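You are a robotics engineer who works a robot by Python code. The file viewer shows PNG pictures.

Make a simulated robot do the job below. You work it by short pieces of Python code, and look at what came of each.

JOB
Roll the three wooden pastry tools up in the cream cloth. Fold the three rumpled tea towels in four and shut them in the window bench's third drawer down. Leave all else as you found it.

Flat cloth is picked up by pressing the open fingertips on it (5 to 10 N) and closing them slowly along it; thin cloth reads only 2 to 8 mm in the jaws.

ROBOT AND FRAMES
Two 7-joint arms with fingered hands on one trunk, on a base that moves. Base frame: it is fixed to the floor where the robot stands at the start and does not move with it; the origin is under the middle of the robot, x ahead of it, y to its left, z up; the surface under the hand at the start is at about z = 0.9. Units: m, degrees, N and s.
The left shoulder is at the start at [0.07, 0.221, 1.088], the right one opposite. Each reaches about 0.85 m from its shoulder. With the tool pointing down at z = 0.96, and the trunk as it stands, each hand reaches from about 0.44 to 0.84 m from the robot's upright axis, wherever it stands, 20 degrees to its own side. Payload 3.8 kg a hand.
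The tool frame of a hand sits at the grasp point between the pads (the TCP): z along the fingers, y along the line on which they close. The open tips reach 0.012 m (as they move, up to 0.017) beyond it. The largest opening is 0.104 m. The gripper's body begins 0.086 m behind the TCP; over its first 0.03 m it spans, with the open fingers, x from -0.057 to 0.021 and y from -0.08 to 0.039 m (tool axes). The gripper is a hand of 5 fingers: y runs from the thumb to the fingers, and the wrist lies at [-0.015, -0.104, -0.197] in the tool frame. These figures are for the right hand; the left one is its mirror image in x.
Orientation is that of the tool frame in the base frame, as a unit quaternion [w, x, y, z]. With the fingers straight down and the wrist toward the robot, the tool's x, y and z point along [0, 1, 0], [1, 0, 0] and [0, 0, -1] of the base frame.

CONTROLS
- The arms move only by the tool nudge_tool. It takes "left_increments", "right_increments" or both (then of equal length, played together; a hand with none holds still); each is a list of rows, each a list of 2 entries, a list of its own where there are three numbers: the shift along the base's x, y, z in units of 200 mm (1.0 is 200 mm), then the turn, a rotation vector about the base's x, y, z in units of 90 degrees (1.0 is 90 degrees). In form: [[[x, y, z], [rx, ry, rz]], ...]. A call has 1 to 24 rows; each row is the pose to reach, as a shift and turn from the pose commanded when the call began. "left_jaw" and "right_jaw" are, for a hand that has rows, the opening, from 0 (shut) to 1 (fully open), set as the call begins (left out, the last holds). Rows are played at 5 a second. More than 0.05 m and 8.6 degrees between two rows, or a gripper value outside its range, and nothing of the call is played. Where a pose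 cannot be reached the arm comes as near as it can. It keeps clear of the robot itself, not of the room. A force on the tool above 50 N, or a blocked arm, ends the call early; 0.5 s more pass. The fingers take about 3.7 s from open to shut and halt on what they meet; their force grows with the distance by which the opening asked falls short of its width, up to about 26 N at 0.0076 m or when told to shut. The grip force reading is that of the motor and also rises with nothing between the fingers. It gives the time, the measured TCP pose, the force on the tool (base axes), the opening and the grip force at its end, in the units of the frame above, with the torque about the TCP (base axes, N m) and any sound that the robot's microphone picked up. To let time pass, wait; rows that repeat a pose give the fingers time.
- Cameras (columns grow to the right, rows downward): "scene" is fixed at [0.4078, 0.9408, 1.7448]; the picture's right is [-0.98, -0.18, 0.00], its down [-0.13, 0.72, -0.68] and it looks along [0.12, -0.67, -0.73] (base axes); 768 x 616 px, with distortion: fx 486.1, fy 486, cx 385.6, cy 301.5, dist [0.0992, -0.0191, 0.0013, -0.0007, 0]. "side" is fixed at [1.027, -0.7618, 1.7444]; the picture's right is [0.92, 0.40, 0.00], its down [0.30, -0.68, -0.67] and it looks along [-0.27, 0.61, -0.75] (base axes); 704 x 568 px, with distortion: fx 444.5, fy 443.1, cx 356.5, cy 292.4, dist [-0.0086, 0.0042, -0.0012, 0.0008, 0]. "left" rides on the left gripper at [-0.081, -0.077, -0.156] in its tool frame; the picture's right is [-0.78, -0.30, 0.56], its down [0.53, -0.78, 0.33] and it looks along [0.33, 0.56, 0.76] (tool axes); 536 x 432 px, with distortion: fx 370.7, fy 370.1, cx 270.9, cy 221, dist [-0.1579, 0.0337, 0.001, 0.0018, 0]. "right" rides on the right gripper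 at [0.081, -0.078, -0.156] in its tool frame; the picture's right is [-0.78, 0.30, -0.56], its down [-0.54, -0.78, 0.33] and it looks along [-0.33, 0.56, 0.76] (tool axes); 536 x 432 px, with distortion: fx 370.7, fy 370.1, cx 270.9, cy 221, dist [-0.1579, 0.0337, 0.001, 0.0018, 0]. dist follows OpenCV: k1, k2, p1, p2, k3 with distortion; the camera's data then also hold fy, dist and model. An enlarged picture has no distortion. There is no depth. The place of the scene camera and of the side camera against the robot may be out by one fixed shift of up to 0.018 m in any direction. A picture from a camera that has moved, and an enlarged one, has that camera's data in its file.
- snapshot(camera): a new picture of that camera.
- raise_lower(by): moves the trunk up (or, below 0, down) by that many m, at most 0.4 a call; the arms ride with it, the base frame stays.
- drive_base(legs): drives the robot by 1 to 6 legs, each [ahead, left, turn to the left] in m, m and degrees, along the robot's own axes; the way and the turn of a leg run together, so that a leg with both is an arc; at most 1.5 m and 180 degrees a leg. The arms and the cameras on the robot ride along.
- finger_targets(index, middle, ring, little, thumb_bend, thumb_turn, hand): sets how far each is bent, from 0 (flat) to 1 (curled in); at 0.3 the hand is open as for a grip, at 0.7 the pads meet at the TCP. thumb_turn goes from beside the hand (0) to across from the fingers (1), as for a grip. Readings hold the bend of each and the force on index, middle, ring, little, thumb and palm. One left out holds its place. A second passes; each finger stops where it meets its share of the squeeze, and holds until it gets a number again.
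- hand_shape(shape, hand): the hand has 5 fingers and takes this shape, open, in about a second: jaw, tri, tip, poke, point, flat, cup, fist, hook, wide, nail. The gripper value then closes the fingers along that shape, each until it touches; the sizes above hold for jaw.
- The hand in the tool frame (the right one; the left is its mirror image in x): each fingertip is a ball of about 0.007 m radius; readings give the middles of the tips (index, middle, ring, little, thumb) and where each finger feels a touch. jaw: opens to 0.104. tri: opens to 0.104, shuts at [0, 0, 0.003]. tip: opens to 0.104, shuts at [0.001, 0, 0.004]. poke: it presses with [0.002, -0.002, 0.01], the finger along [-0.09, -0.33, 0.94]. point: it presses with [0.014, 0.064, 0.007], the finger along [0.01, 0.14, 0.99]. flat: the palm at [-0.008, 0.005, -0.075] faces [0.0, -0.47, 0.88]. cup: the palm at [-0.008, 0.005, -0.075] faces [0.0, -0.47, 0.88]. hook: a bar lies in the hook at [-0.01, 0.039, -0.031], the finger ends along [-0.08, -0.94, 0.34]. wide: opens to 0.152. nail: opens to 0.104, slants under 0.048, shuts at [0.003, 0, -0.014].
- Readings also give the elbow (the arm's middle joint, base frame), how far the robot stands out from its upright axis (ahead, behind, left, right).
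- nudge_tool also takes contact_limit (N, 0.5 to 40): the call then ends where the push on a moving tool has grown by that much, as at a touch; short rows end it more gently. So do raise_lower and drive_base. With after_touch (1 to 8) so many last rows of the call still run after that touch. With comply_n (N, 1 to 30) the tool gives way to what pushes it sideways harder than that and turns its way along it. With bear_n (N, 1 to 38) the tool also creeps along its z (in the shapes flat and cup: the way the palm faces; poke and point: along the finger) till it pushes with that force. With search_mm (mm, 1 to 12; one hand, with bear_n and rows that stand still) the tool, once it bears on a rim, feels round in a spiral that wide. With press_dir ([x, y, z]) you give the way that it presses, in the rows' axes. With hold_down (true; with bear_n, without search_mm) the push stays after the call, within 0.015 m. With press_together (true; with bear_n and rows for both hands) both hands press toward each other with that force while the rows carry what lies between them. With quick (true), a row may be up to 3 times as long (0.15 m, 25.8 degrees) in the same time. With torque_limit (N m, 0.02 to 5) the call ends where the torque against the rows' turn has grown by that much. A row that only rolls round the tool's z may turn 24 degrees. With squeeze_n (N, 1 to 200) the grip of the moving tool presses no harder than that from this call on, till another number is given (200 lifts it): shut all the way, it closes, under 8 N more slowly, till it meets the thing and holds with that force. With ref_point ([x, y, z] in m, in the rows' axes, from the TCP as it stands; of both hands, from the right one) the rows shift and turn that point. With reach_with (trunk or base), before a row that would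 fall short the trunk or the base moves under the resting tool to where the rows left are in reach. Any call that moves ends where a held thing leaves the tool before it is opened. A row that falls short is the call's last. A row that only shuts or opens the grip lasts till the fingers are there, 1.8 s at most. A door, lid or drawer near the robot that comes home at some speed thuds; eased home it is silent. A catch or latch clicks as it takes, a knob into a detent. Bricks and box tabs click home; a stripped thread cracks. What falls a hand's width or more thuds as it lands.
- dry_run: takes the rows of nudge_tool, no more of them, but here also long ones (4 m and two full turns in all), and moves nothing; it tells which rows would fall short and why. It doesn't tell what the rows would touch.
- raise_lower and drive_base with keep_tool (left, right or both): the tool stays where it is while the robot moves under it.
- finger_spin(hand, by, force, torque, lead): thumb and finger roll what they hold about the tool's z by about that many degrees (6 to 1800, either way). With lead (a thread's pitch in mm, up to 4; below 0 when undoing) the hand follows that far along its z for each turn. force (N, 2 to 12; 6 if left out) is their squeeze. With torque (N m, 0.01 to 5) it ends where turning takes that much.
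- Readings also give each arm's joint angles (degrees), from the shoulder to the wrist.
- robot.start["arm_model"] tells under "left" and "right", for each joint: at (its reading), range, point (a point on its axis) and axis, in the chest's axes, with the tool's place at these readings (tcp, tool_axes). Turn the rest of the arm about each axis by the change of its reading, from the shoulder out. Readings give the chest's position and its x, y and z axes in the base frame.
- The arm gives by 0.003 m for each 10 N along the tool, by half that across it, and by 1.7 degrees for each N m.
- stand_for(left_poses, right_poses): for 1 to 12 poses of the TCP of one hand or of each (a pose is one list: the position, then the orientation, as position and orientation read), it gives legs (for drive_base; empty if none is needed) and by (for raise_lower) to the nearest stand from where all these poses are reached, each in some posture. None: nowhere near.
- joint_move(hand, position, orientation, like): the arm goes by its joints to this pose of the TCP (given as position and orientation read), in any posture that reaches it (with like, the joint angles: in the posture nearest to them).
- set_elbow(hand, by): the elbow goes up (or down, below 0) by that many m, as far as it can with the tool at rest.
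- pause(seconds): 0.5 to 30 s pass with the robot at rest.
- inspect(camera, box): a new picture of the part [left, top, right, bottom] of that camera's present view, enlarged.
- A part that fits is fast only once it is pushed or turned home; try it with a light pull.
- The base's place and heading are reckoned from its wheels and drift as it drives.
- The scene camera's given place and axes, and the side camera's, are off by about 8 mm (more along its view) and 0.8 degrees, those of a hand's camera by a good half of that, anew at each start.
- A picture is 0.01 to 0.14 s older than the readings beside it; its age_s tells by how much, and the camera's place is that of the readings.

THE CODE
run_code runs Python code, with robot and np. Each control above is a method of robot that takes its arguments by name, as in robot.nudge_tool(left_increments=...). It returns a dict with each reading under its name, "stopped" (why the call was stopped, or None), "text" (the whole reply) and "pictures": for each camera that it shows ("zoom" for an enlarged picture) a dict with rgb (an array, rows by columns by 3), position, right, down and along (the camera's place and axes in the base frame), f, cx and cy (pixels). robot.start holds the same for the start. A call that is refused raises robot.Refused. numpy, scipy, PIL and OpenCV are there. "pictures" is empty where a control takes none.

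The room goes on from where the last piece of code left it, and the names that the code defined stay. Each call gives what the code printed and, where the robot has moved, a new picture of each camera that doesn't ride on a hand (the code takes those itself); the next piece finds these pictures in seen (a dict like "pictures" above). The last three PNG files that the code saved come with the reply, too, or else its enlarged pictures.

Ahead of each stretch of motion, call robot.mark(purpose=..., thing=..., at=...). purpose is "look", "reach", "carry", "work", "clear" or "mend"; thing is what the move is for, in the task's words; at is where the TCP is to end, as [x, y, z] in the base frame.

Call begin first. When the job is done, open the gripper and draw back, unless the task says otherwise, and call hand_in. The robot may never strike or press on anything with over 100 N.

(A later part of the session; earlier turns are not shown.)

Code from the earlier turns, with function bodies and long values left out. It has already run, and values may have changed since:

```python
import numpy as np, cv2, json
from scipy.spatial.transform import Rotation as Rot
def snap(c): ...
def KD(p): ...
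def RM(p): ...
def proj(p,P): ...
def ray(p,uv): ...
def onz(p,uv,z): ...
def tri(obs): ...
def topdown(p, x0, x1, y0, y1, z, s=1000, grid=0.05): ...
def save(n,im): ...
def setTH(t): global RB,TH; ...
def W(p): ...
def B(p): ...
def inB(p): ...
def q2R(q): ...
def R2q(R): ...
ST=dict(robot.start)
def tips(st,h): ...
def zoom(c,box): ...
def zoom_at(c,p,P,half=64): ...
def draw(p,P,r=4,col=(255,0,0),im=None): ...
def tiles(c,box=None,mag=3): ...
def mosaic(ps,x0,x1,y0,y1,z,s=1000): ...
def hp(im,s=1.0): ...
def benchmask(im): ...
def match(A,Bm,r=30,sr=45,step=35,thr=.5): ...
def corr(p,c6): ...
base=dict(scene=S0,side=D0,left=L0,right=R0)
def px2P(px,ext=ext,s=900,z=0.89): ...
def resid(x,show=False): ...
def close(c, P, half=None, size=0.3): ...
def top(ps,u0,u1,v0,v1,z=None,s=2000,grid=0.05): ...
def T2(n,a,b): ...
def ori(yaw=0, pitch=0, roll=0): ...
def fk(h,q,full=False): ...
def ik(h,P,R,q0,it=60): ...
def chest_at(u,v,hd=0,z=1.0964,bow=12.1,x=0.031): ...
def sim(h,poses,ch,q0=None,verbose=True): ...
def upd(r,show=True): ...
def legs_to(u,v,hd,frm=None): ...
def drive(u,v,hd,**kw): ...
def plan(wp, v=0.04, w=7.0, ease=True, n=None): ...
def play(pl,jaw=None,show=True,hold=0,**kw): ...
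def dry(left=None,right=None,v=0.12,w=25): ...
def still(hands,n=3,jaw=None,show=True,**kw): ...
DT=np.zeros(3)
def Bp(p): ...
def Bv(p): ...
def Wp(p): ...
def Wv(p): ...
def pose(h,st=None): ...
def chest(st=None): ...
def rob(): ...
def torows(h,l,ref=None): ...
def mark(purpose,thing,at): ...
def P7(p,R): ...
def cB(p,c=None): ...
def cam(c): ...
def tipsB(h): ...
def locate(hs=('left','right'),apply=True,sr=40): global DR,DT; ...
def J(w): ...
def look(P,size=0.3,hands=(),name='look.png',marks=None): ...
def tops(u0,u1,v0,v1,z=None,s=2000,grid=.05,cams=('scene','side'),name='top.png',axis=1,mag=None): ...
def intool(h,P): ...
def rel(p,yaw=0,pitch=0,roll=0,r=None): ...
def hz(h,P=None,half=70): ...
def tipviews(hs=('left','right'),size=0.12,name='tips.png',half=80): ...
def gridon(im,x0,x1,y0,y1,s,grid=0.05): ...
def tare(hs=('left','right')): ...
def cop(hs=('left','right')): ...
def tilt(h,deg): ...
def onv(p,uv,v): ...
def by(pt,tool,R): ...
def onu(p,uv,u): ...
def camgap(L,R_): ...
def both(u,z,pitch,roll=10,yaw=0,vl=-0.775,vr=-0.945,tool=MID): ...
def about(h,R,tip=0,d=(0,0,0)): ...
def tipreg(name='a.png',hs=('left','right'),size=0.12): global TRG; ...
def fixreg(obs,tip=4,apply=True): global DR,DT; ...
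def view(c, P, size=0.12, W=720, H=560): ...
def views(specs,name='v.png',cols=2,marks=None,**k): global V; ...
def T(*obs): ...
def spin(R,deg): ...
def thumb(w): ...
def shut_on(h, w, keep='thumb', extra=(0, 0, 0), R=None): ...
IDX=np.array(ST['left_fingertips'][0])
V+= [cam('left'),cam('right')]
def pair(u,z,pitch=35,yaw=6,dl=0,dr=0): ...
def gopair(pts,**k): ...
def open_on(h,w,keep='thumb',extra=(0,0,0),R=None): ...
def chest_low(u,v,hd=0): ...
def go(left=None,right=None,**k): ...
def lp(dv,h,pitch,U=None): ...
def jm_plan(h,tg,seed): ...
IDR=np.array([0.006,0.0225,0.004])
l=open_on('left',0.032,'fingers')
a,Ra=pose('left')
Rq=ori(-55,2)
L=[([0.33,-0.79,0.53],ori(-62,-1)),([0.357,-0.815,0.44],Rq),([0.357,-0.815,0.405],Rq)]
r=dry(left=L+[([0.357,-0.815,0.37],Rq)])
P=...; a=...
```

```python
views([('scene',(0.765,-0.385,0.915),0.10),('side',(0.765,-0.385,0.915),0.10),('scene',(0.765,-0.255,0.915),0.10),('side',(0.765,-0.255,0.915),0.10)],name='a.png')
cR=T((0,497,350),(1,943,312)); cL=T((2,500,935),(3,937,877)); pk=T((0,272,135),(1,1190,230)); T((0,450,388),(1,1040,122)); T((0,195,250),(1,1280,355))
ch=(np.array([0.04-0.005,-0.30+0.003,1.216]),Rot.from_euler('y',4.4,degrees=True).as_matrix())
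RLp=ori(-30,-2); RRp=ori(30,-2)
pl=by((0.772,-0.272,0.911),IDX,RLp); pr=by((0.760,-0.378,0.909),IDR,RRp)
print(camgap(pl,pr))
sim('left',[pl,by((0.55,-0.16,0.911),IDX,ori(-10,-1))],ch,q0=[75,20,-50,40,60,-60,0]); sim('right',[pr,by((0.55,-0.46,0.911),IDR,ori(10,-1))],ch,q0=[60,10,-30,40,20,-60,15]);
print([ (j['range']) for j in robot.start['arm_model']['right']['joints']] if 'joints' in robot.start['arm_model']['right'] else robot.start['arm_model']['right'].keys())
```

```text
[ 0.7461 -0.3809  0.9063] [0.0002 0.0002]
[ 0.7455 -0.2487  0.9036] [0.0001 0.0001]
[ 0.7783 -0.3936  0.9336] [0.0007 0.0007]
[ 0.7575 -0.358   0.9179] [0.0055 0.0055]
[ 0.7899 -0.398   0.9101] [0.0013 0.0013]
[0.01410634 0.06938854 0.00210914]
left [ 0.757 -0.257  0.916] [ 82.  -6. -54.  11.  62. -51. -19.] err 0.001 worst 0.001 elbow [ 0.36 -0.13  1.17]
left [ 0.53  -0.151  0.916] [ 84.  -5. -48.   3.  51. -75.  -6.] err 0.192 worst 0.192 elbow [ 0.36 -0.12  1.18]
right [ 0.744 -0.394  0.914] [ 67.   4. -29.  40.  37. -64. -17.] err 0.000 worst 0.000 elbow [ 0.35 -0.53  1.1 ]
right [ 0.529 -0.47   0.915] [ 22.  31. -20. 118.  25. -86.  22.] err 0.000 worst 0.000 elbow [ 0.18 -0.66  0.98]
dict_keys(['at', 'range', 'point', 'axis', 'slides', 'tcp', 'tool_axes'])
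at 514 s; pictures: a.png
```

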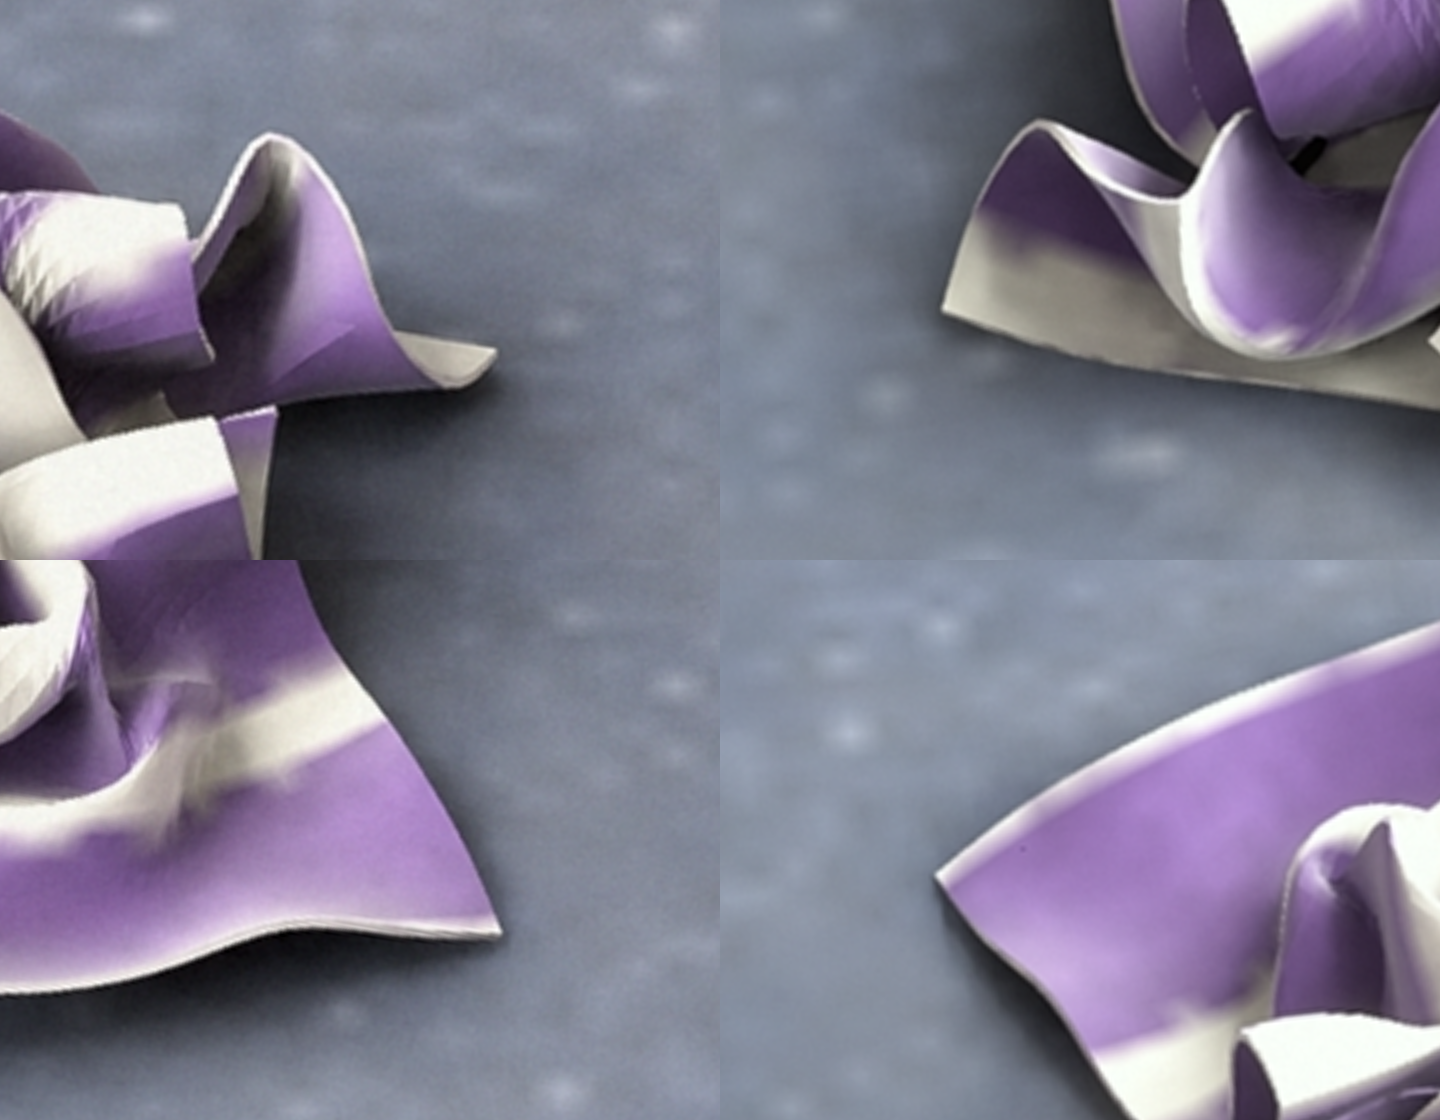

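```python
print(robot.start['arm_model']['right']['range'])
print({k:v for k,v in ST.items() if 'stand' in k or 'out' in k})
p=cB(base['side'],'side'); print(onz(p,(128,525),0.2),onz(p,(138,510),0.08))
mark('reach','purple tea towel',(0.76,-0.265,0.92))
upd(robot.raise_lower(by=0.25))
L=[rel((0.60,0.12,0.99),-22,6),rel((0.68,0.04,1.01),-15,0)]
R_=[rel((0.57,-0.22,0.98),32,3),rel((0.64,-0.18,1.01),10,0)]
sim('left',L,chest()); sim('right',R_,chest())
r=dry(left=L,right=R_)
```

```text
[[-66.0, 170.0], [-23.0, 147.0], [-147.0, 147.0], [2.0, 144.0], [-164.0, 164.0], [-115.0, 115.0], [-172.0, 172.0]]
{'stands out': [0.61, 0.35, 0.55, 0.57], "left joints allow a turn about the tool's z of": [200.0, -70.0], "right joints allow a turn about the tool's z of": [10.0, -160.0], 'left hand out of reach, approached as far as the arm can': 'row 7 (row 7: the arm is stretched; short by 0.005 m and 0.0 degrees)', 'right hand out of reach, approached as far as the arm can': 'row 5 (row 5: joint 4 at its end (1 is at the shoulder); short by 0.027 m and 3.0 degrees)'}
[[-0.06493807 -0.70965094  0.2       ]] [[-0.10525881 -0.63226261  0.08      ]]
t 517.5 stopped: None | rob [-0.288 -0.875 -1.16 ] chest [-0.295 -0.875  1.216]
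  left [ 0.2705 -0.7204  0.9079] ypr [-30.    9.8   0. ] F [ 0.3 -0.4  0.1] w 0.0328 g 0.2 [0.0, 0.1, 0.0, 0.0, 0.0, 0.0] [35, 45, -36, 104, 48, -55, 8]
  right [ 0.2519 -1.11    0.8964] ypr [55.3  4.7  0.4] F [ 0.6  0.2 -0.2] w 0.0215 g 0.1 [0.1, 0.1, 0.1, 0.0, 0.1, 0.0] [-67, 129, 41, 88, 152, -27, -66]
left [ 0.315 -0.767  0.99 ] [ 52.  32. -39.  95.  42. -73.  17.] err 0.000 worst 0.000 elbow [-0.04 -0.52  1.06]
left [ 0.393 -0.848  1.01 ] [ 72.   8. -45.  59.  36. -74.  19.] err 0.000 worst 0.000 elbow [ 0.03 -0.64  1.12]
right [ 0.278 -1.106  0.98 ] [-45. 138.  26.  97. 127. -17.  -9.] err 0.000 worst 0.000 elbow [-0.07 -1.29  1.34]
right [ 0.349 -1.068  1.01 ] [-58. 146.  47.  82.  93. -37.  40.] err 0.000 worst 0.000 elbow [-0.03 -1.25  1.31]
dry: every row is in reach
left fingertips at the last pose, as now bent (base frame): [[0.709, -0.653, 1.007], [0.707, -0.636, 1.007], [0.706, -0.619, 1.012], [0.707, -0.604, 1.024], [0.661, -0.651, 1.008]]
right fingertips at the last pose, as now bent (base frame): [[0.736, -0.856, 1.007], [0.744, -0.871, 1.007], [0.754, -0.885, 1.011], [0.762, -0.896, 1.024], [0.707, -0.88, 1.008]]
at 517 s; pictures: scene, side
```

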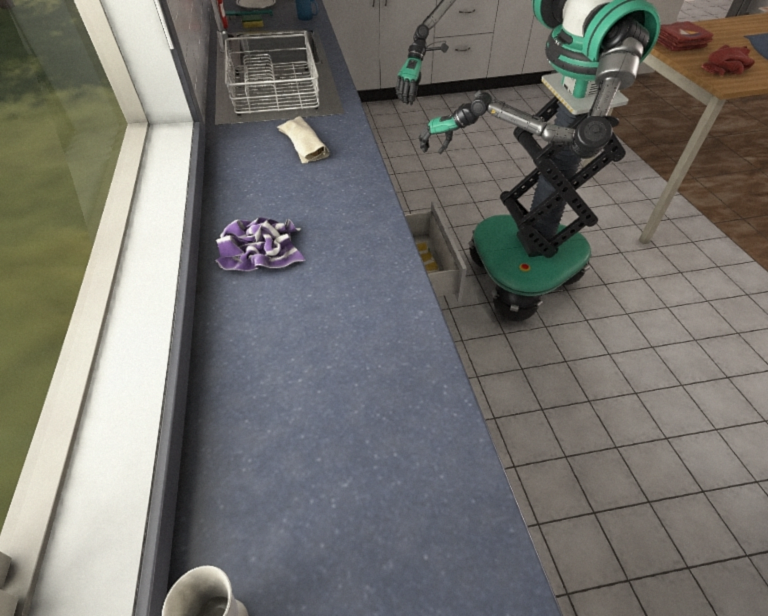

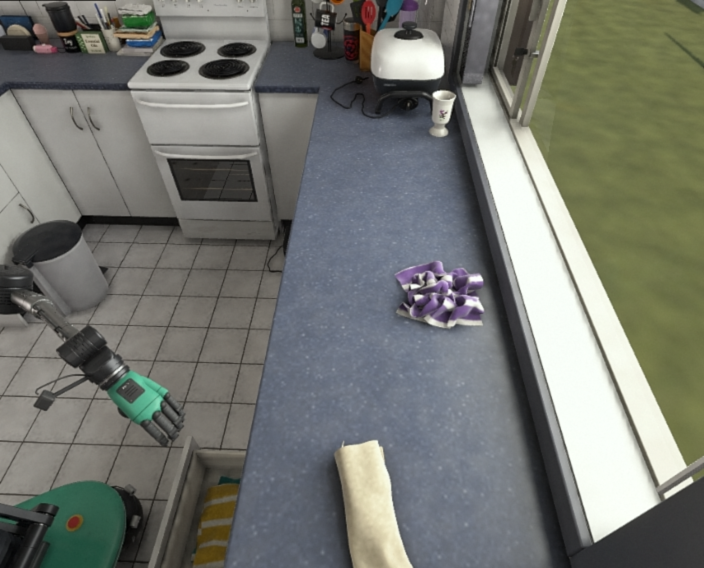

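```python
print(ST['right_elbow'] if 'right_elbow' in ST else [k for k in ST if 'elbow' in k])
q=jm_plan('right',R_[-1],[55,10,-25,70,20,-80,10])
```

```text
[0.424, -1.251, 1.256]
[-67. 129.  41.  88. 152. -27. -66.] [ 53.  16. -20.  82.  25. -87.   8.] 7.594425985503243e-07
[ 0.25 -1.11  0.9 ] wrist [ 0.22 -1.19  1.04] cam [ 0.13 -1.14  1.05]
[ 0.25 -1.26  0.95] wrist [ 0.19 -1.31  1.1 ] cam [ 0.12 -1.25  1.09]
[ 0.21 -1.37  0.97] wrist [ 0.15 -1.4   1.12] cam [ 0.09 -1.32  1.11]
[ 0.17 -1.42  0.95] wrist [ 0.11 -1.45  1.1 ] cam [ 0.06 -1.36  1.1 ]
[ 0.15 -1.42  0.9 ] wrist [ 0.1  -1.45  1.06] cam [ 0.07 -1.36  1.06]
[ 0.18 -1.37  0.86] wrist [ 0.12 -1.41  1.02] cam [ 0.1  -1.32  1.03]
[ 0.23 -1.29  0.86] wrist [ 0.18 -1.33  1.02] cam [ 0.16 -1.24  1.03]
[ 0.3  -1.18  0.91] wrist [ 0.25 -1.22  1.07] cam [ 0.22 -1.13  1.08]
[ 0.35 -1.07  1.01] wrist [ 0.28 -1.09  1.16] cam [ 0.26 -1.    1.17]
at 517 s; pictures: none, as the robot has not moved
```

```python
upd(robot.set_elbow(hand='right',by=-0.22)); print(ST['right_elbow'])
sim('right',R_,chest())
r=dry(left=L,right=R_)
```

```text
t 518.0 stopped: None | rob [-0.288 -0.875 -1.16 ] chest [-0.295 -0.875  1.216]
  left [ 0.2701 -0.7202  0.9087] ypr [-29.9  10.    0. ] F [ 0.3 -0.4 -0.1] w 0.0328 g 0.1 [0.1, 0.0, 0.1, 0.0, 0.1, 0.0] [35, 45, -36, 104, 48, -55, 8]
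  right [ 0.2517 -1.1101  0.8973] ypr [55.3  4.7  0.4] F [ 0.5  0.2 -0.2] w 0.0215 g 0.1 [0.0, 0.1, 0.0, 0.1, 0.0, 0.0] [-67, 129, 41, 88, 152, -27, -66]
[0.424, -1.251, 1.256]
right [ 0.278 -1.106  0.98 ] [-45. 138.  26.  97. 127. -17.  -9.] err 0.000 worst 0.000 elbow [-0.08 -1.29  1.34]
right [ 0.349 -1.068  1.01 ] [-58. 146.  48.  82.  93. -37.  40.] err 0.000 worst 0.000 elbow [-0.03 -1.25  1.31]
dry: every row is in reach
left fingertips at the last pose, as now bent (base frame): [[0.709, -0.653, 1.007], [0.708, -0.636, 1.007], [0.706, -0.619, 1.011], [0.708, -0.604, 1.023], [0.662, -0.651, 1.007]]
right fingertips at the last pose, as now bent (base frame): [[0.736, -0.856, 1.006], [0.744, -0.871, 1.007], [0.754, -0.885, 1.01], [0.763, -0.896, 1.023], [0.707, -0.88, 1.007]]
at 518 s; pictures: scene, side
```

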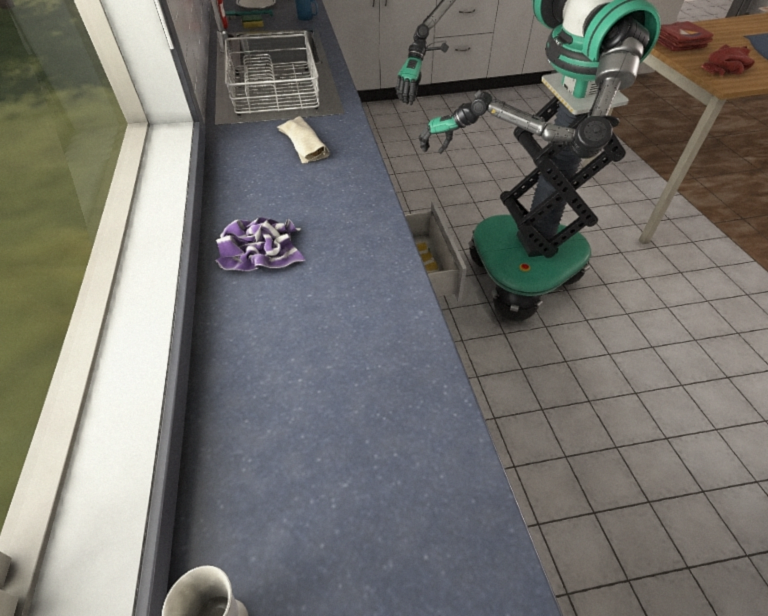

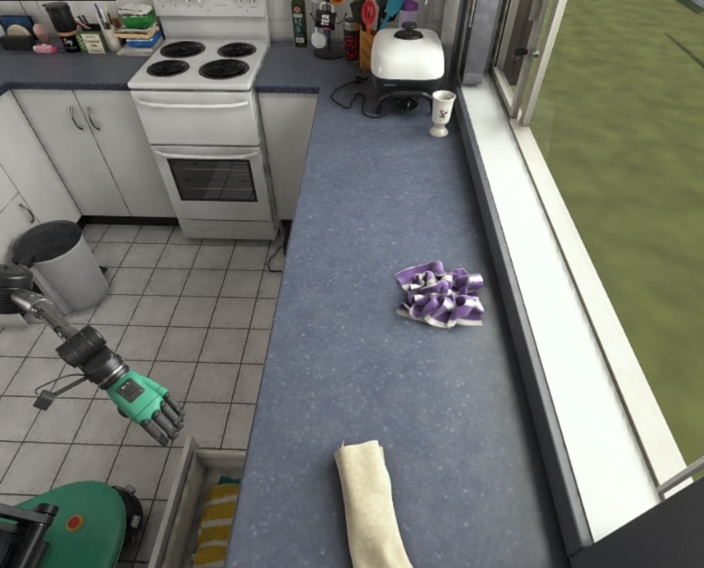

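```python
LIM=np.array(robot.start['arm_model']['right']['range'])
def jac(h,q):
    P,R,ax,pt=fk(h,q,True); return np.array([np.r_[np.cross(a,P-p),a] for a,p in zip(ax,pt)]).T
def nullpath(h,q,sgn,n=60,step=6):
    c,Rc=chest(); P0,R0=fk(h,q); q=np.array(q,float); prev=None
    for i in range(n):
        N=np.linalg.svd(jac(h,q))[2][-1]
        if prev is None: N=N*sgn
        elif N@prev<0: N=-N
        prev=N; q=q+N*step
        for _ in range(3):
            P,R=fk(h,q); e=np.r_[P0-P,Rot.from_matrix(R0@R.T).as_rotvec()]; q=q+np.degrees(np.linalg.pinv(jac(h,q))@e)
        if i%6==5: print(q.round(),(c+Rc@fk(h,q,True)[3][3]).round(2),'OUT' if ((q<LIM[:,0])|(q>LIM[:,1])).any() else '')
q=np.array(ST['right_joint angles'],float)
print((chest()[0]+chest()[1]@fk('right',q,True)[3][3]).round(2))
for s in(1,-1): print('dir',s); nullpath('right',q,s)
```

```text
[-0.07 -1.32  1.26]
dir 1
[-80. 123.  61.  88. 130. -33. -52.] [-0.08 -1.33  1.22] OUT
[-97. 120.  85.  88. 114. -40. -44.] [-0.1  -1.34  1.18] OUT
[-116.  121.  111.   88.  101.  -49.  -40.] [-0.11 -1.33  1.13] OUT
[-134.  128.  136.   88.   88.  -59.  -39.] [-0.12 -1.32  1.08] OUT
[-146.  141.  159.   88.   73.  -73.  -42.] [-0.12 -1.27  1.02] OUT
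[-150.  159.  179.   88.   55.  -88.  -49.] [-0.12 -1.2   0.98] OUT
[-147.  177.  196.   88.   35.  -99.  -61.] [-0.1  -1.12  0.97] OUT
[-140.  193.  213.   88.   14. -106.  -75.] [-0.07 -1.05  0.99] OUT
[-129.  205.  232.   88.   -7. -107.  -90.] [-0.05 -1.    1.04] OUT
[-114.  212.  253.   88.  -26. -103. -104.] [-0.02 -0.97  1.1 ] OUT
dir -1
[-59. 137.  27.  88. 178. -25. -84.] [-0.05 -1.29  1.29] OUT
[ -55.  145.   15.   88.  204.  -27. -102.] [-0.04 -1.26  1.31] OUT
[ -53.  157.    4.   88.  231.  -33. -119.] [-0.02 -1.22  1.33] OUT
[ -54.  172.  -11.   88.  255.  -45. -129.] [-0.   -1.15  1.34] OUT
[ -60.  189.  -28.   88.  275.  -61. -131.] [ 0.01 -1.07  1.32] OUT
[ -71.  203.  -48.   88.  292.  -77. -127.] [ 0.01 -1.01  1.26] OUT
[ -87.  211.  -71.   88.  308.  -90. -120.] [ 0.01 -0.97  1.2 ] OUT
[-104.  213.  -94.   88.  324.  -99. -110.] [-0.01 -0.97  1.13] OUT
[-121.  209. -117.   88.  342. -105.  -98.] [-0.03 -0.98  1.07] OUT
[-134.  200. -137.   88.  362. -107.  -84.] [-0.06 -1.02  1.02] OUT
at 518 s; pictures: none, as the robot has not moved
```

```python
c,Rc=chest(); q0=np.array(ST['right_joint angles'],float); q1=np.array([53,16,-20,82,25,-87,8.])
def toolp(q): P,R=fk('right',q); return c+Rc@P,Rc@R
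def cost(qm,pr=False):
    qs=[q0+(qm-q0)*s for s in np.linspace(0,1,9)]+[qm+(q1-qm)*s for s in np.linspace(0,1,9)[1:]]
    T_=[toolp(q) for q in qs]; P=np.array([t[0] for t in T_])
    ln=np.linalg.norm(np.diff(P,axis=0),axis=1).sum(); rot=sum(Rot.from_matrix(T_[i+1][1]@T_[i][1].T).magnitude() for i in range(len(T_)-1))
    pen=10*np.clip(P[:,0]-0.37,0,1).sum()+10*np.clip(LIM[:,0]+5-qm,0,99).sum()+10*np.clip(qm-LIM[:,1]+8,0,99).sum()
    if pr: print(P.round(2),ln,np.degrees(rot))
    return ln+0.1*rot+pen
from scipy.optimize import minimize
best=min((minimize(cost,x0,method='Powell',options=dict(maxfev=2500)) for x0 in ([0,80,5,125,80,-50,0],[-10,95,10,130,100,-30,-10])),key=lambda r:r.fun)
qm=best.x; print(qm.round(),best.fun); cost(qm,True)
```

```text
[-16. 109.  -6. 119. 156.  -0. -68.] 0.5361879610064549
[[ 0.25 -1.11  0.9 ]
 [ 0.25 -1.13  0.91]
 [ 0.24 -1.15  0.92]
 [ 0.24 -1.17  0.93]
 [ 0.23 -1.18  0.94]
 [ 0.22 -1.18  0.95]
 [ 0.21 -1.19  0.95]
 [ 0.2  -1.18  0.96]
 [ 0.19 -1.18  0.96]
 [ 0.2  -1.19  0.98]
 [ 0.21 -1.19  0.99]
 [ 0.23 -1.2   0.98]
 [ 0.25 -1.19  0.96]
 [ 0.28 -1.17  0.95]
 [ 0.3  -1.14  0.95]
 [ 0.33 -1.11  0.97]
 [ 0.35 -1.06  1.01]] 0.40033628987669045 77.83727395534757
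at 518 s; pictures: none, as the robot has not moved
```

```python
qm[5]=-8; cost(qm,True); pm=toolp(qm)
def jmove(h,tg,like):
    v=P7(*tg); return upd(robot.joint_move(hand=h,position=v[:3],orientation=v[3:],like=[float(a) for a in like]))
mark('reach','purple tea towel',(0.70,-0.48,1.01))
jmove('right',pm,qm)
qn=np.array(ST['right_joint angles'],float)
if np.abs(qn-qm).max()<30:
    jm_plan('right',R_[-1],q1)
    jmove('right',R_[-1],q1)
```

```text
[[ 0.25 -1.11  0.9 ]
 [ 0.24 -1.13  0.91]
 [ 0.24 -1.15  0.92]
 [ 0.23 -1.16  0.93]
 [ 0.21 -1.17  0.94]
 [ 0.2  -1.18  0.94]
 [ 0.19 -1.18  0.95]
 [ 0.18 -1.17  0.95]
 [ 0.17 -1.16  0.95]
 [ 0.18 -1.17  0.97]
 [ 0.2  -1.19  0.98]
 [ 0.21 -1.19  0.97]
 [ 0.24 -1.19  0.95]
 [ 0.27 -1.17  0.95]
 [ 0.3  -1.15  0.95]
 [ 0.33 -1.11  0.97]
 [ 0.35 -1.06  1.01]] 0.4274586623589512 68.23078174121451
t 520.1 stopped: None | rob [-0.288 -0.875 -1.16 ] chest [-0.296 -0.875  1.217]
  left [ 0.2699 -0.7202  0.9094] ypr [-29.9  10.    0. ] F [ 0.  -0.4  0. ] w 0.0328 g 0.1 [0.0, 0.0, 0.1, 0.1, 0.1, 0.1] [35, 45, -36, 104, 48, -55, 8]
  right [ 0.1668 -1.1598  0.9547] ypr [38.2 16.7 -0.3] F [ 0.7  0.2 -0.2] w 0.0215 g 0.0 [0.0, 0.0, 0.1, 0.1, 0.0, 0.0] [-16, 108, -6, 118, 148, -9, -61]
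[-16. 108.  -6. 118. 148.  -9. -61.] [ 53.  16. -20.  82.  25. -87.   8.] 4.5453198981447083e-07
[ 0.17 -1.16  0.95] wrist [ 0.09 -1.24  1.08] cam [ 0.02 -1.17  1.08]
[ 0.18 -1.18  0.97] wrist [ 0.1  -1.26  1.09] cam [ 0.03 -1.19  1.09]
[ 0.2  -1.19  0.97] wrist [ 0.11 -1.28  1.09] cam [ 0.05 -1.21  1.09]
[ 0.22 -1.2   0.96] wrist [ 0.13 -1.28  1.08] cam [ 0.07 -1.21  1.09]
[ 0.24 -1.2   0.95] wrist [ 0.16 -1.28  1.08] cam [ 0.1  -1.2   1.08]
[ 0.27 -1.18  0.95] wrist [ 0.19 -1.25  1.08] cam [ 0.14 -1.17  1.09]
[ 0.3  -1.15  0.95] wrist [ 0.23 -1.21  1.09] cam [ 0.18 -1.13  1.1 ]
[ 0.33 -1.11  0.97] wrist [ 0.26 -1.16  1.12] cam [ 0.22 -1.07  1.13]
[ 0.35 -1.07  1.01] wrist [ 0.28 -1.09  1.16] cam [ 0.26 -1.    1.17]
t 523.4 stopped: None | rob [-0.288 -0.875 -1.16 ] chest [-0.296 -0.875  1.216]
  left [ 0.27   -0.72    0.9097] ypr [-29.9  10.    0. ] F [ 0.2 -0.5  0.1] w 0.0328 g 0.1 [0.1, 0.0, 0.1, 0.0, 0.0, 0.0] [35, 45, -36, 104, 48, -55, 8]
  right [ 0.3488 -1.0679  1.0105] ypr [ 9.  -0.2 -0.1] F [ 0.2  0.  -0.3] w 0.0215 g 0.0 [0.0, 0.1, 0.0, 0.1, 0.0, 0.0] [53, 16, -19, 82, 25, -87, 8]
at 523 s; pictures: scene, side
```

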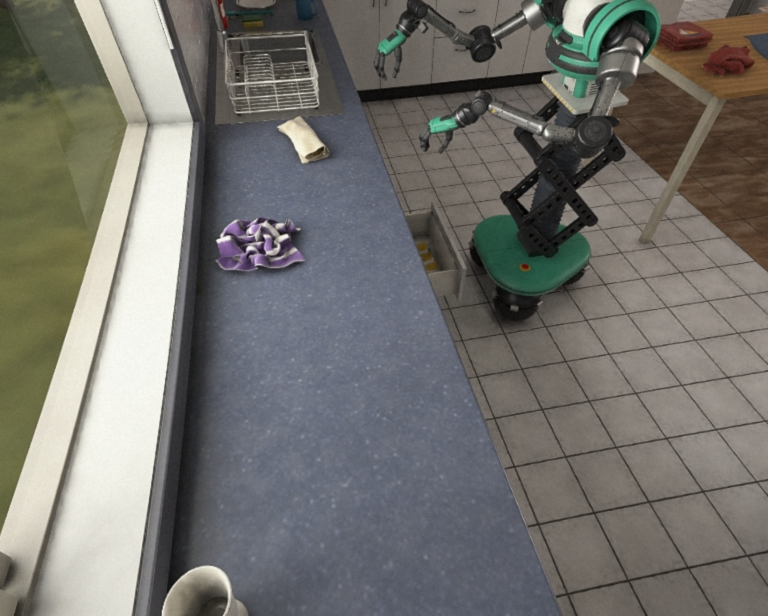

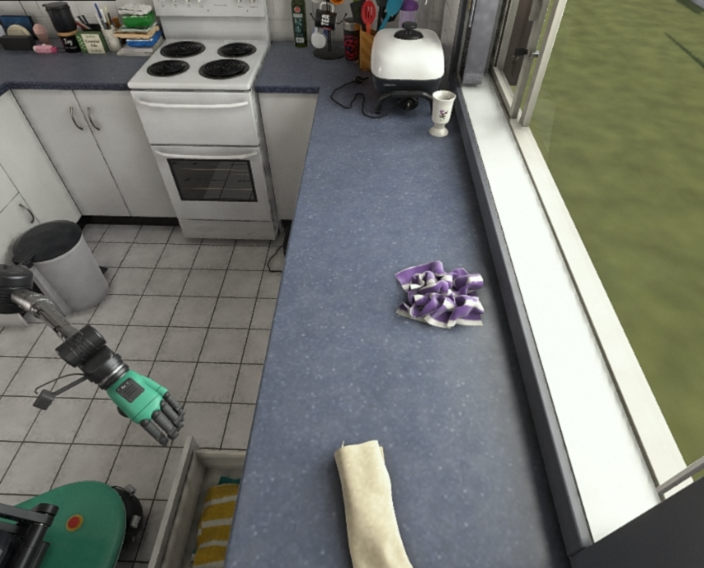

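```python
mark('reach','purple tea towel',(0.74,-0.26,1.01))
go(left=L,jaw={'left':J(0.03)},v=0.035)
upd(robot.drive_base(legs=[legs_to(-0.10,-0.37,0),[0.16,0.07,0]]))
tipreg()
```

```text
t 525.7 stopped: None | rob [-0.288 -0.875 -1.16 ] chest [-0.296 -0.875  1.216]
  left [ 0.3932 -0.8481  1.0102] ypr [-16.1   0.2   0.1] F [ 0.4 -0.4  0. ] w 0.0295 g 0.2 [0.0, 0.0, 0.0, 0.1, 0.1, 0.0] [71, 8, -45, 60, 35, -74, 19]
  right [ 0.349  -1.0678  1.01  ] ypr [ 9.1 -0.1 -0.1] F [ 0.3 -0.  -0.3] w 0.0215 g 0.0 [0.0, 0.1, 0.0, 0.0, 0.1, 0.0] [53, 16, -19, 82, 25, -87, 8]
t 530.9 stopped: None | rob [ 0.06  -0.289  0.14 ] chest [ 0.057 -0.29   1.216]
  left [ 0.7448 -0.2493  1.0088] ypr [-14.8   0.2   0.1] F [ 0.5 -0.7  0. ] w 0.0295 g 0.0 [0.0, 0.1, 0.0, 0.1, 0.0, 0.0] [71, 8, -45, 60, 35, -74, 19]
  right [ 0.7047 -0.4691  1.0094] ypr [10.3 -0.2 -0.1] F [0.  0.3 0. ] w 0.0215 g 0.1 [0.1, 0.0, 0.1, 0.0, 0.0, 0.0] [53, 16, -19, 82, 25, -87, 8]
at 531 s; pictures: scene, side, a.png
```

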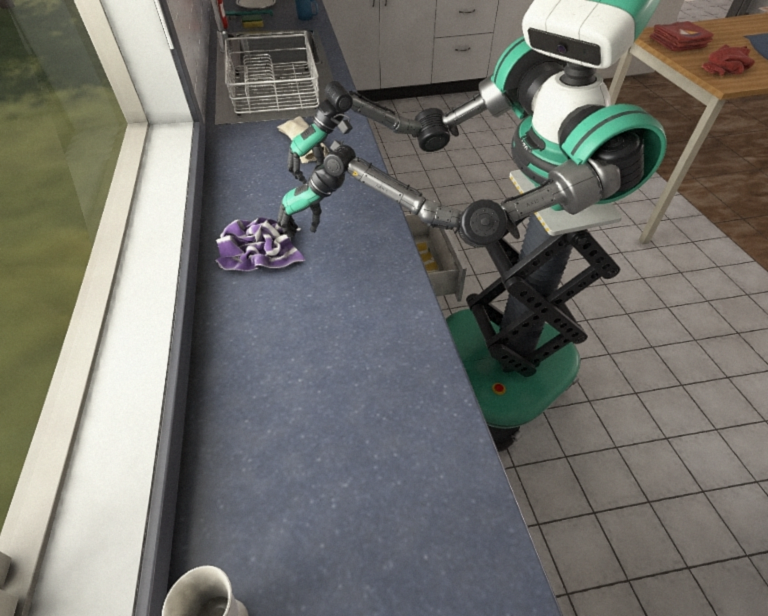

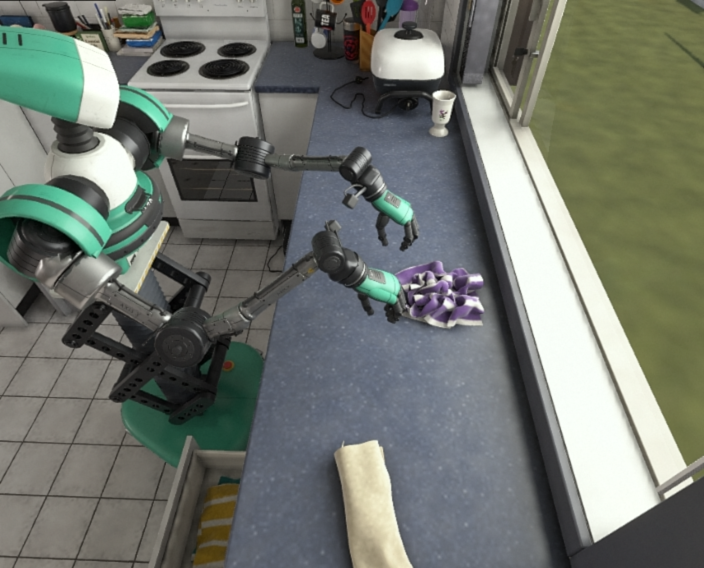

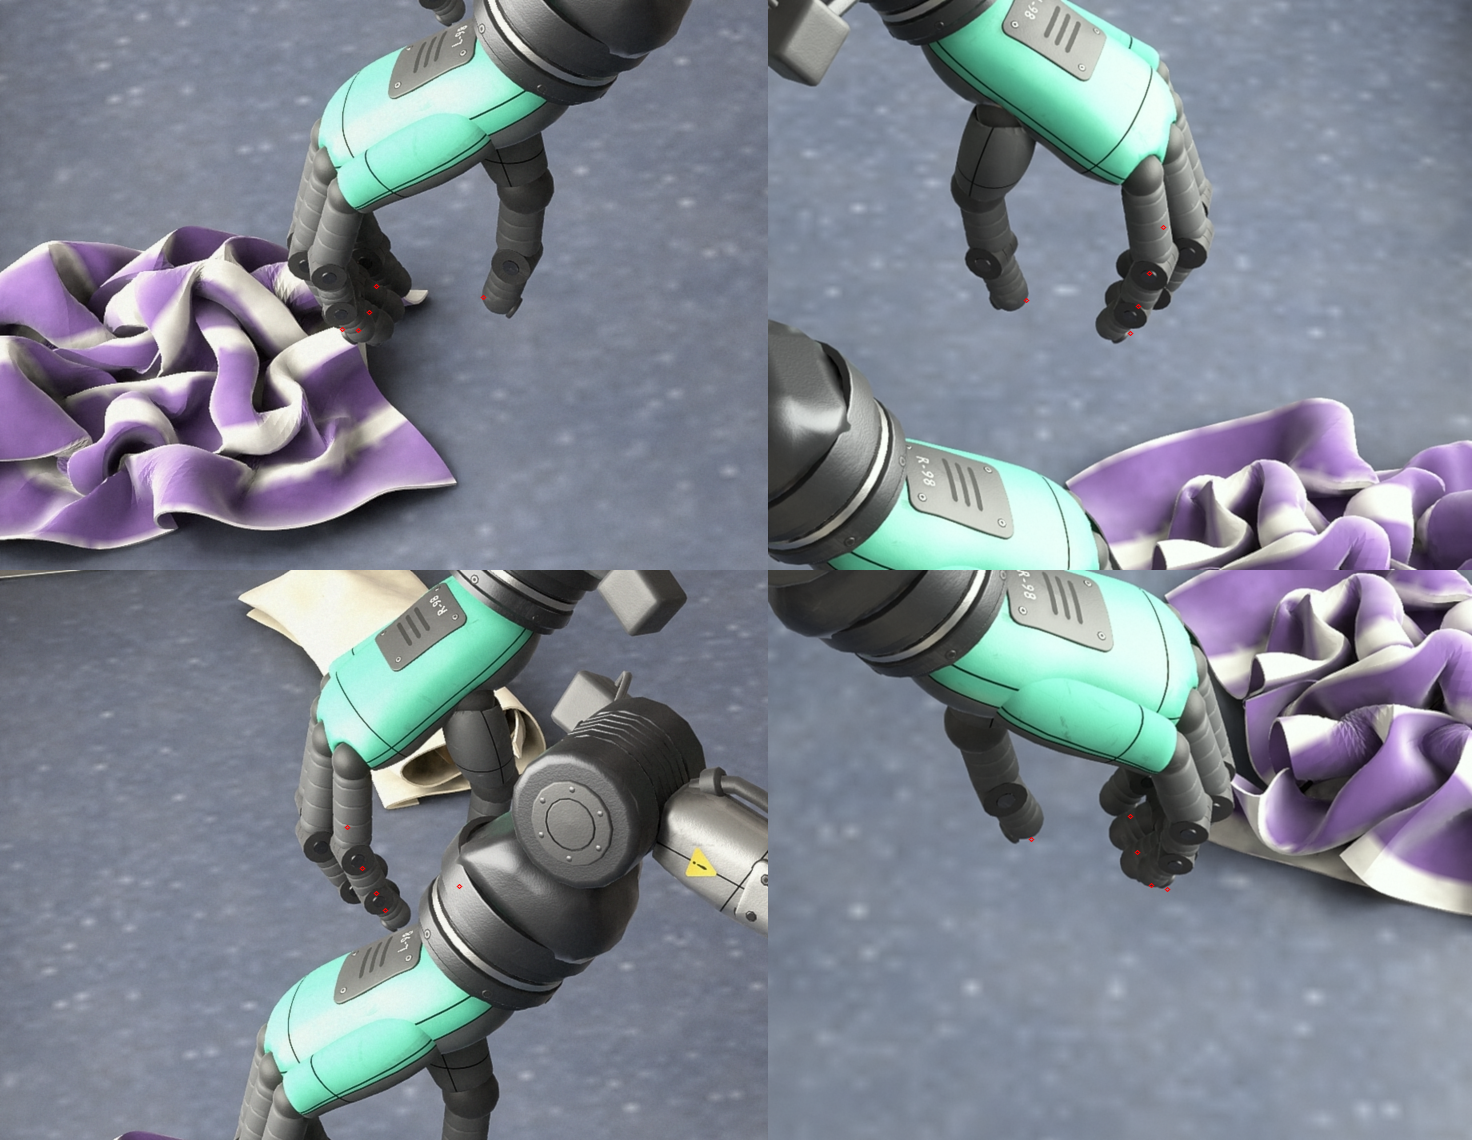

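```python
d1=fixreg({'left':((497,299),(244,295))},apply=False)
d2=fixreg({'right':((396,346),(346,229))},tip=0,apply=False)
m=(d1['left']+d2['right'])/2; m[2]=0; DT=DT+m; print(m,rob())
views([('left',(0.775,-0.27,0.91),0.16),('right',(0.77,-0.38,0.915),0.14)],name='a.png',marks=[cL,cR,(0.782,-0.272,0.904),(0.762,-0.379,0.904)]);
```

```text
left offset [-0.0054  0.0027  0.0001] [0.0001 0.0001]
right offset [-0.0051  0.0071  0.0009] [0.0004 0.0004]
[-0.00529383  0.00490174  0.        ] [ 0.05510933 -0.28449409  0.13975494]
at 531 s; pictures: a.png
```

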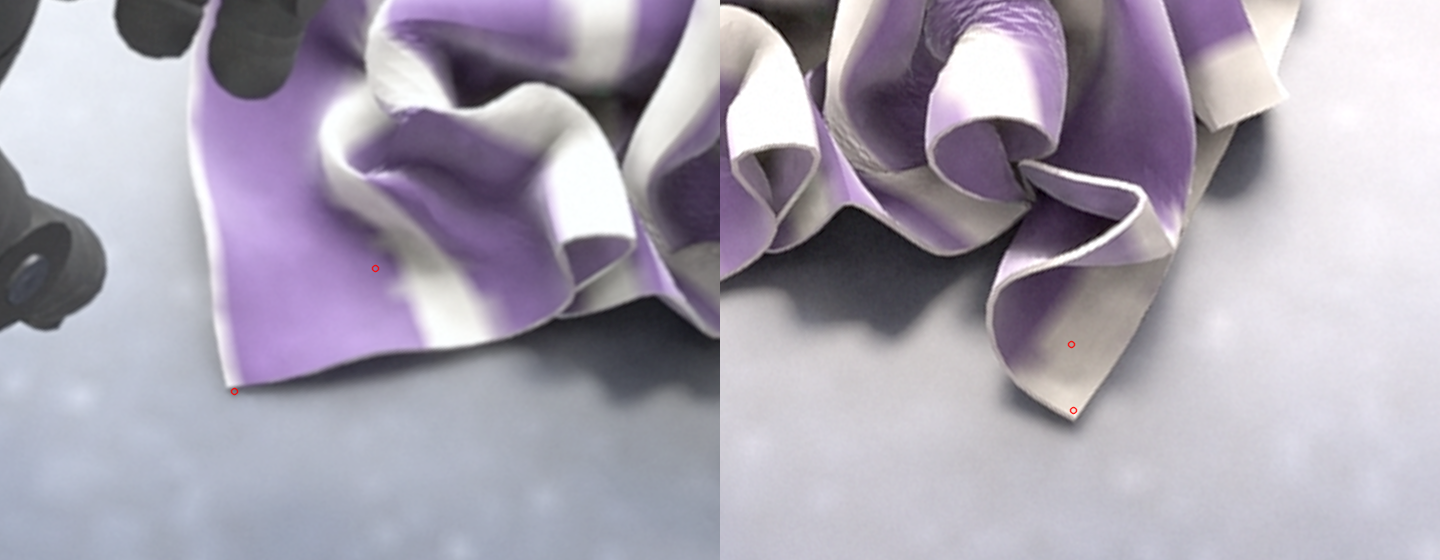

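```python
RL=ori(-12,-3); iL=np.array(ST['left_fingertips'][0])
pl=by((0.779,-0.268,0.914),iL,RL)
end=(pl[0]+[-0.055,0.135,0],RL)
r=dry(left=[(pl[0]+[-0.003,0,0.04],RL),pl,end])
if 'every row' in r['text']:
    mark('reach','purple tea towel',pl[0])
    go(left=[(pl[0]+[-0.003,0,0.04],RL),pl],v=0.018)
    still(['left'],n=3,bear_n=4,press_dir=[0,0,-1])
    print(tipsB('left').round(4)[[0,1,4]])
    a,_=pose('left'); mark('work','purple tea towel',a+[-0.055,0.135,0])
    go(left=[(a+[-0.055,0.135,0],RL)],v=0.014,bear_n=4,press_dir=[0,0,-1])
    print(tipsB('left').round(4)[[0,1,4]])
    views([('left',tipsB('left')[0],0.16),('right',(0.77,-0.36,0.915),0.18),('scene',(0.78,-0.27,0.915),0.36),('side',(0.78,-0.27,0.915),0.36)],name='a.png');
```

```text
dry: every row is in reach
left fingertips at the last pose, as now bent (base frame): [[0.742, 0.134, 0.915], [0.74, 0.151, 0.915], [0.738, 0.168, 0.919], [0.738, 0.183, 0.931], [0.697, 0.133, 0.918]]
t 532.7 stopped: None | rob [ 0.055 -0.285  0.14 ] chest [ 0.051 -0.285  1.216]
  left [ 0.7573 -0.2578  0.9199] ypr [-11.8  -2.9  -0.1] F [ 0.6 -0.4  0.3] w 0.0295 g 0.1 [0.0, 0.0, 0.1, 0.0, 0.0, 0.0] [71, -1, -46, 37, 32, -62, 17]
  right [ 0.6987 -0.4648  1.0101] ypr [10.3 -0.1 -0.1] F [0.4 0.2 0.1] w 0.0215 g 0.1 [0.0, 0.0, 0.0, 0.0, 0.0, 0.0] [53, 16, -19, 82, 25, -87, 8]
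t 533.7 stopped: None | rob [ 0.055 -0.285  0.14 ] chest [ 0.051 -0.285  1.216]
  left [ 0.7576 -0.258   0.9155] ypr [-11.8  -2.8  -0.1] F [ 0.4 -0.6  0.3] w 0.0295 g 0.0 [0.0, 0.0, 0.1, 0.1, 0.1, 0.1] [71, -1, -46, 37, 32, -61, 17]
  right [ 0.6987 -0.4649  1.01  ] ypr [10.3 -0.1 -0.1] F [0.3 0.1 0.1] w 0.0215 g 0.2 [0.1, 0.2, 0.0, 0.0, 0.0, 0.1] [53, 16, -19, 82, 25, -87, 8]
[[ 0.778  -0.2686  0.9099]
 [ 0.7811 -0.2519  0.9101]
 [ 0.7349 -0.2534  0.9133]]
t 536.8 stopped: None | rob [ 0.055 -0.285  0.14 ] chest [ 0.05  -0.286  1.216]
  left [ 0.7029 -0.1238  0.9137] ypr [-12.4  -2.8  -0. ] F [ 0.9 -1.2  4. ] w 0.0296 g 0.0 [0.0, 0.0, 0.0, 0.0, 0.1, 0.0] [55, 24, -40, 73, 37, -71, 15]
  right [ 0.6984 -0.465   1.0102] ypr [10.3 -0.1 -0.1] F [0.4 0.2 0.1] w 0.0215 g 0.0 [0.0, 0.0, 0.1, 0.0, 0.0, 0.1] [53, 16, -19, 82, 25, -87, 8]
[[ 0.7231 -0.1346  0.9081]
 [ 0.7256 -0.1189  0.9081]
 [ 0.6802 -0.119   0.9116]]
at 537 s; pictures: scene, side, a.png
```

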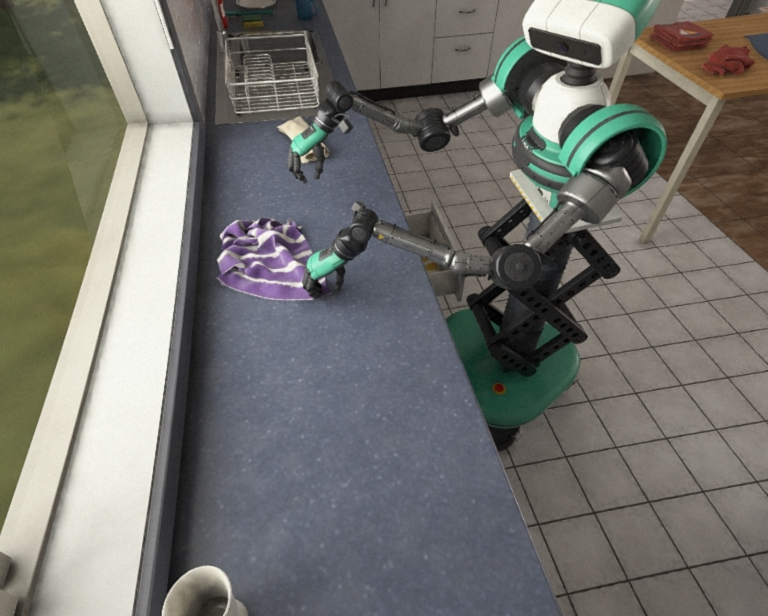

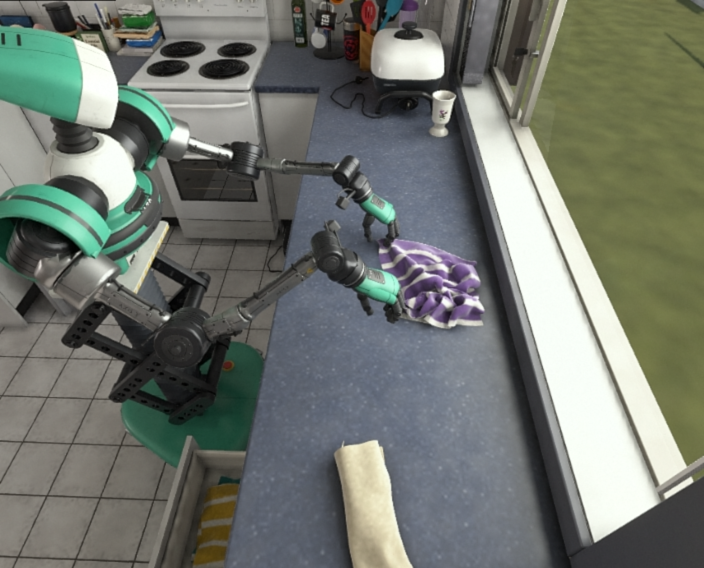

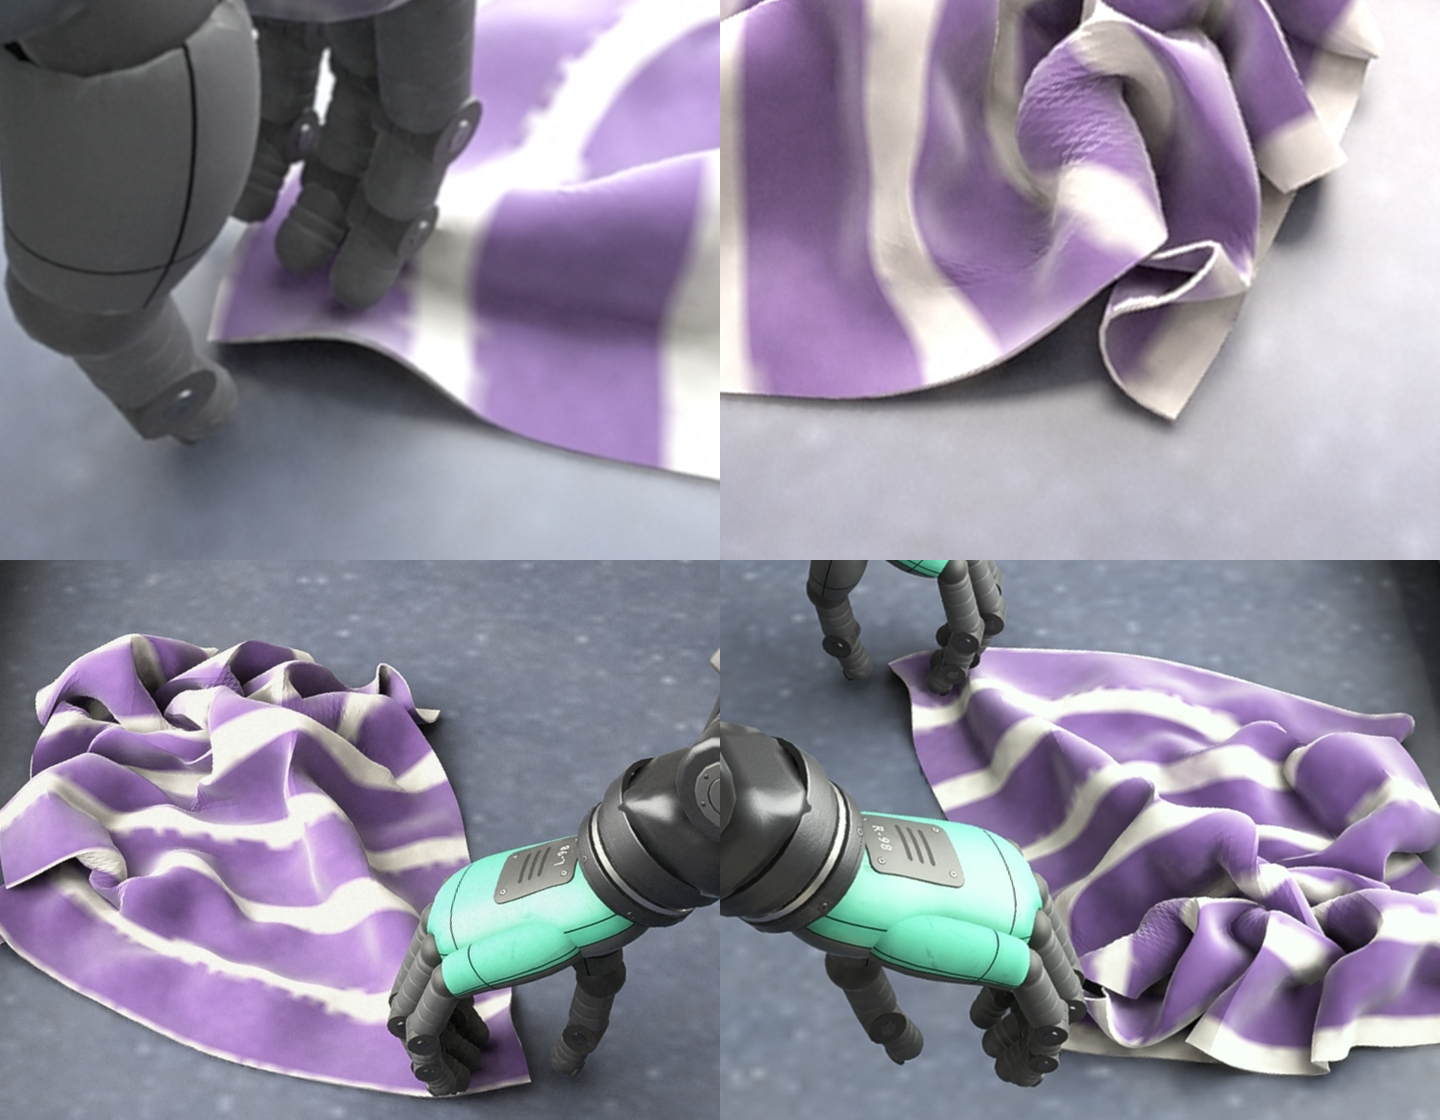

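```python
RR=ori(8,-3,-4); iR=np.array(ST['right_fingertips'][0])
pr=by((0.764,-0.379,0.912),iR,RR)
R_=[by((0.742,-0.40,0.96),iR,RR),by((0.752,-0.381,0.924),iR,RR),pr]
print(camgap(pose('left'),pr))
r=dry(right=R_)
if 'every row' in r['text']:
    mark('reach','purple tea towel',pr[0])
    go(right=R_,v=0.015)
    still(['right'],n=3,bear_n=4,press_dir=[0,0,-1])
    t=tipsB('right'); print(t.round(4)[[0,1,4]])
    views([('right',t[0],0.10),('scene',t[0],0.12)],name='a.png');
```

```text
[-0.04725042  0.11752656  0.00210434]
dry: every row is in reach
right fingertips at the last pose, as now bent (base frame): [[0.869, -0.08, 0.912], [0.877, -0.095, 0.913], [0.887, -0.109, 0.917], [0.895, -0.119, 0.931], [0.84, -0.103, 0.915]]
t 539.7 stopped: None | rob [ 0.055 -0.285  0.14 ] chest [ 0.05  -0.286  1.216]
  left [ 0.7028 -0.1232  0.9139] ypr [-12.4  -2.9  -0.1] F [ 0.1 -1.2  3.8] w 0.0298 g 0.0 [0.0, 0.0, 0.1, 0.0, 0.0, 0.0] [55, 24, -40, 73, 37, -71, 15]
  right [ 0.7472 -0.3867  0.9174] ypr [ 7.8 -2.8 -4.2] F [-0.5  0.1  0.2] w 0.0215 g 0.1 [0.0, 0.0, 0.0, 0.0, 0.1, 0.1] [62, 6, -36, 53, 20, -70, 16]
t 540.6 stopped: None | rob [ 0.055 -0.285  0.14 ] chest [ 0.05  -0.286  1.216]
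  left [ 0.7028 -0.1231  0.9138] ypr [-12.4  -2.8  -0. ] F [ 0.7 -1.4  3.5] w 0.0304 g 0.0 [0.0, 0.0, 0.0, 0.1, 0.0, 0.0] [55, 24, -40, 73, 37, -71, 15]
  right [ 0.747  -0.387   0.9137] ypr [ 7.7 -2.7 -4.2] F [-0.1  0.2  2. ] w 0.0216 g 0.2 [0.0, 0.0, 0.1, 0.0, 0.1, 0.0] [62, 6, -36, 53, 20, -70, 17]
[[ 0.764  -0.3792  0.9083]
 [ 0.7656 -0.3954  0.909 ]
 [ 0.728  -0.3899  0.9107]]
at 541 s; pictures: scene, side, a.png
```

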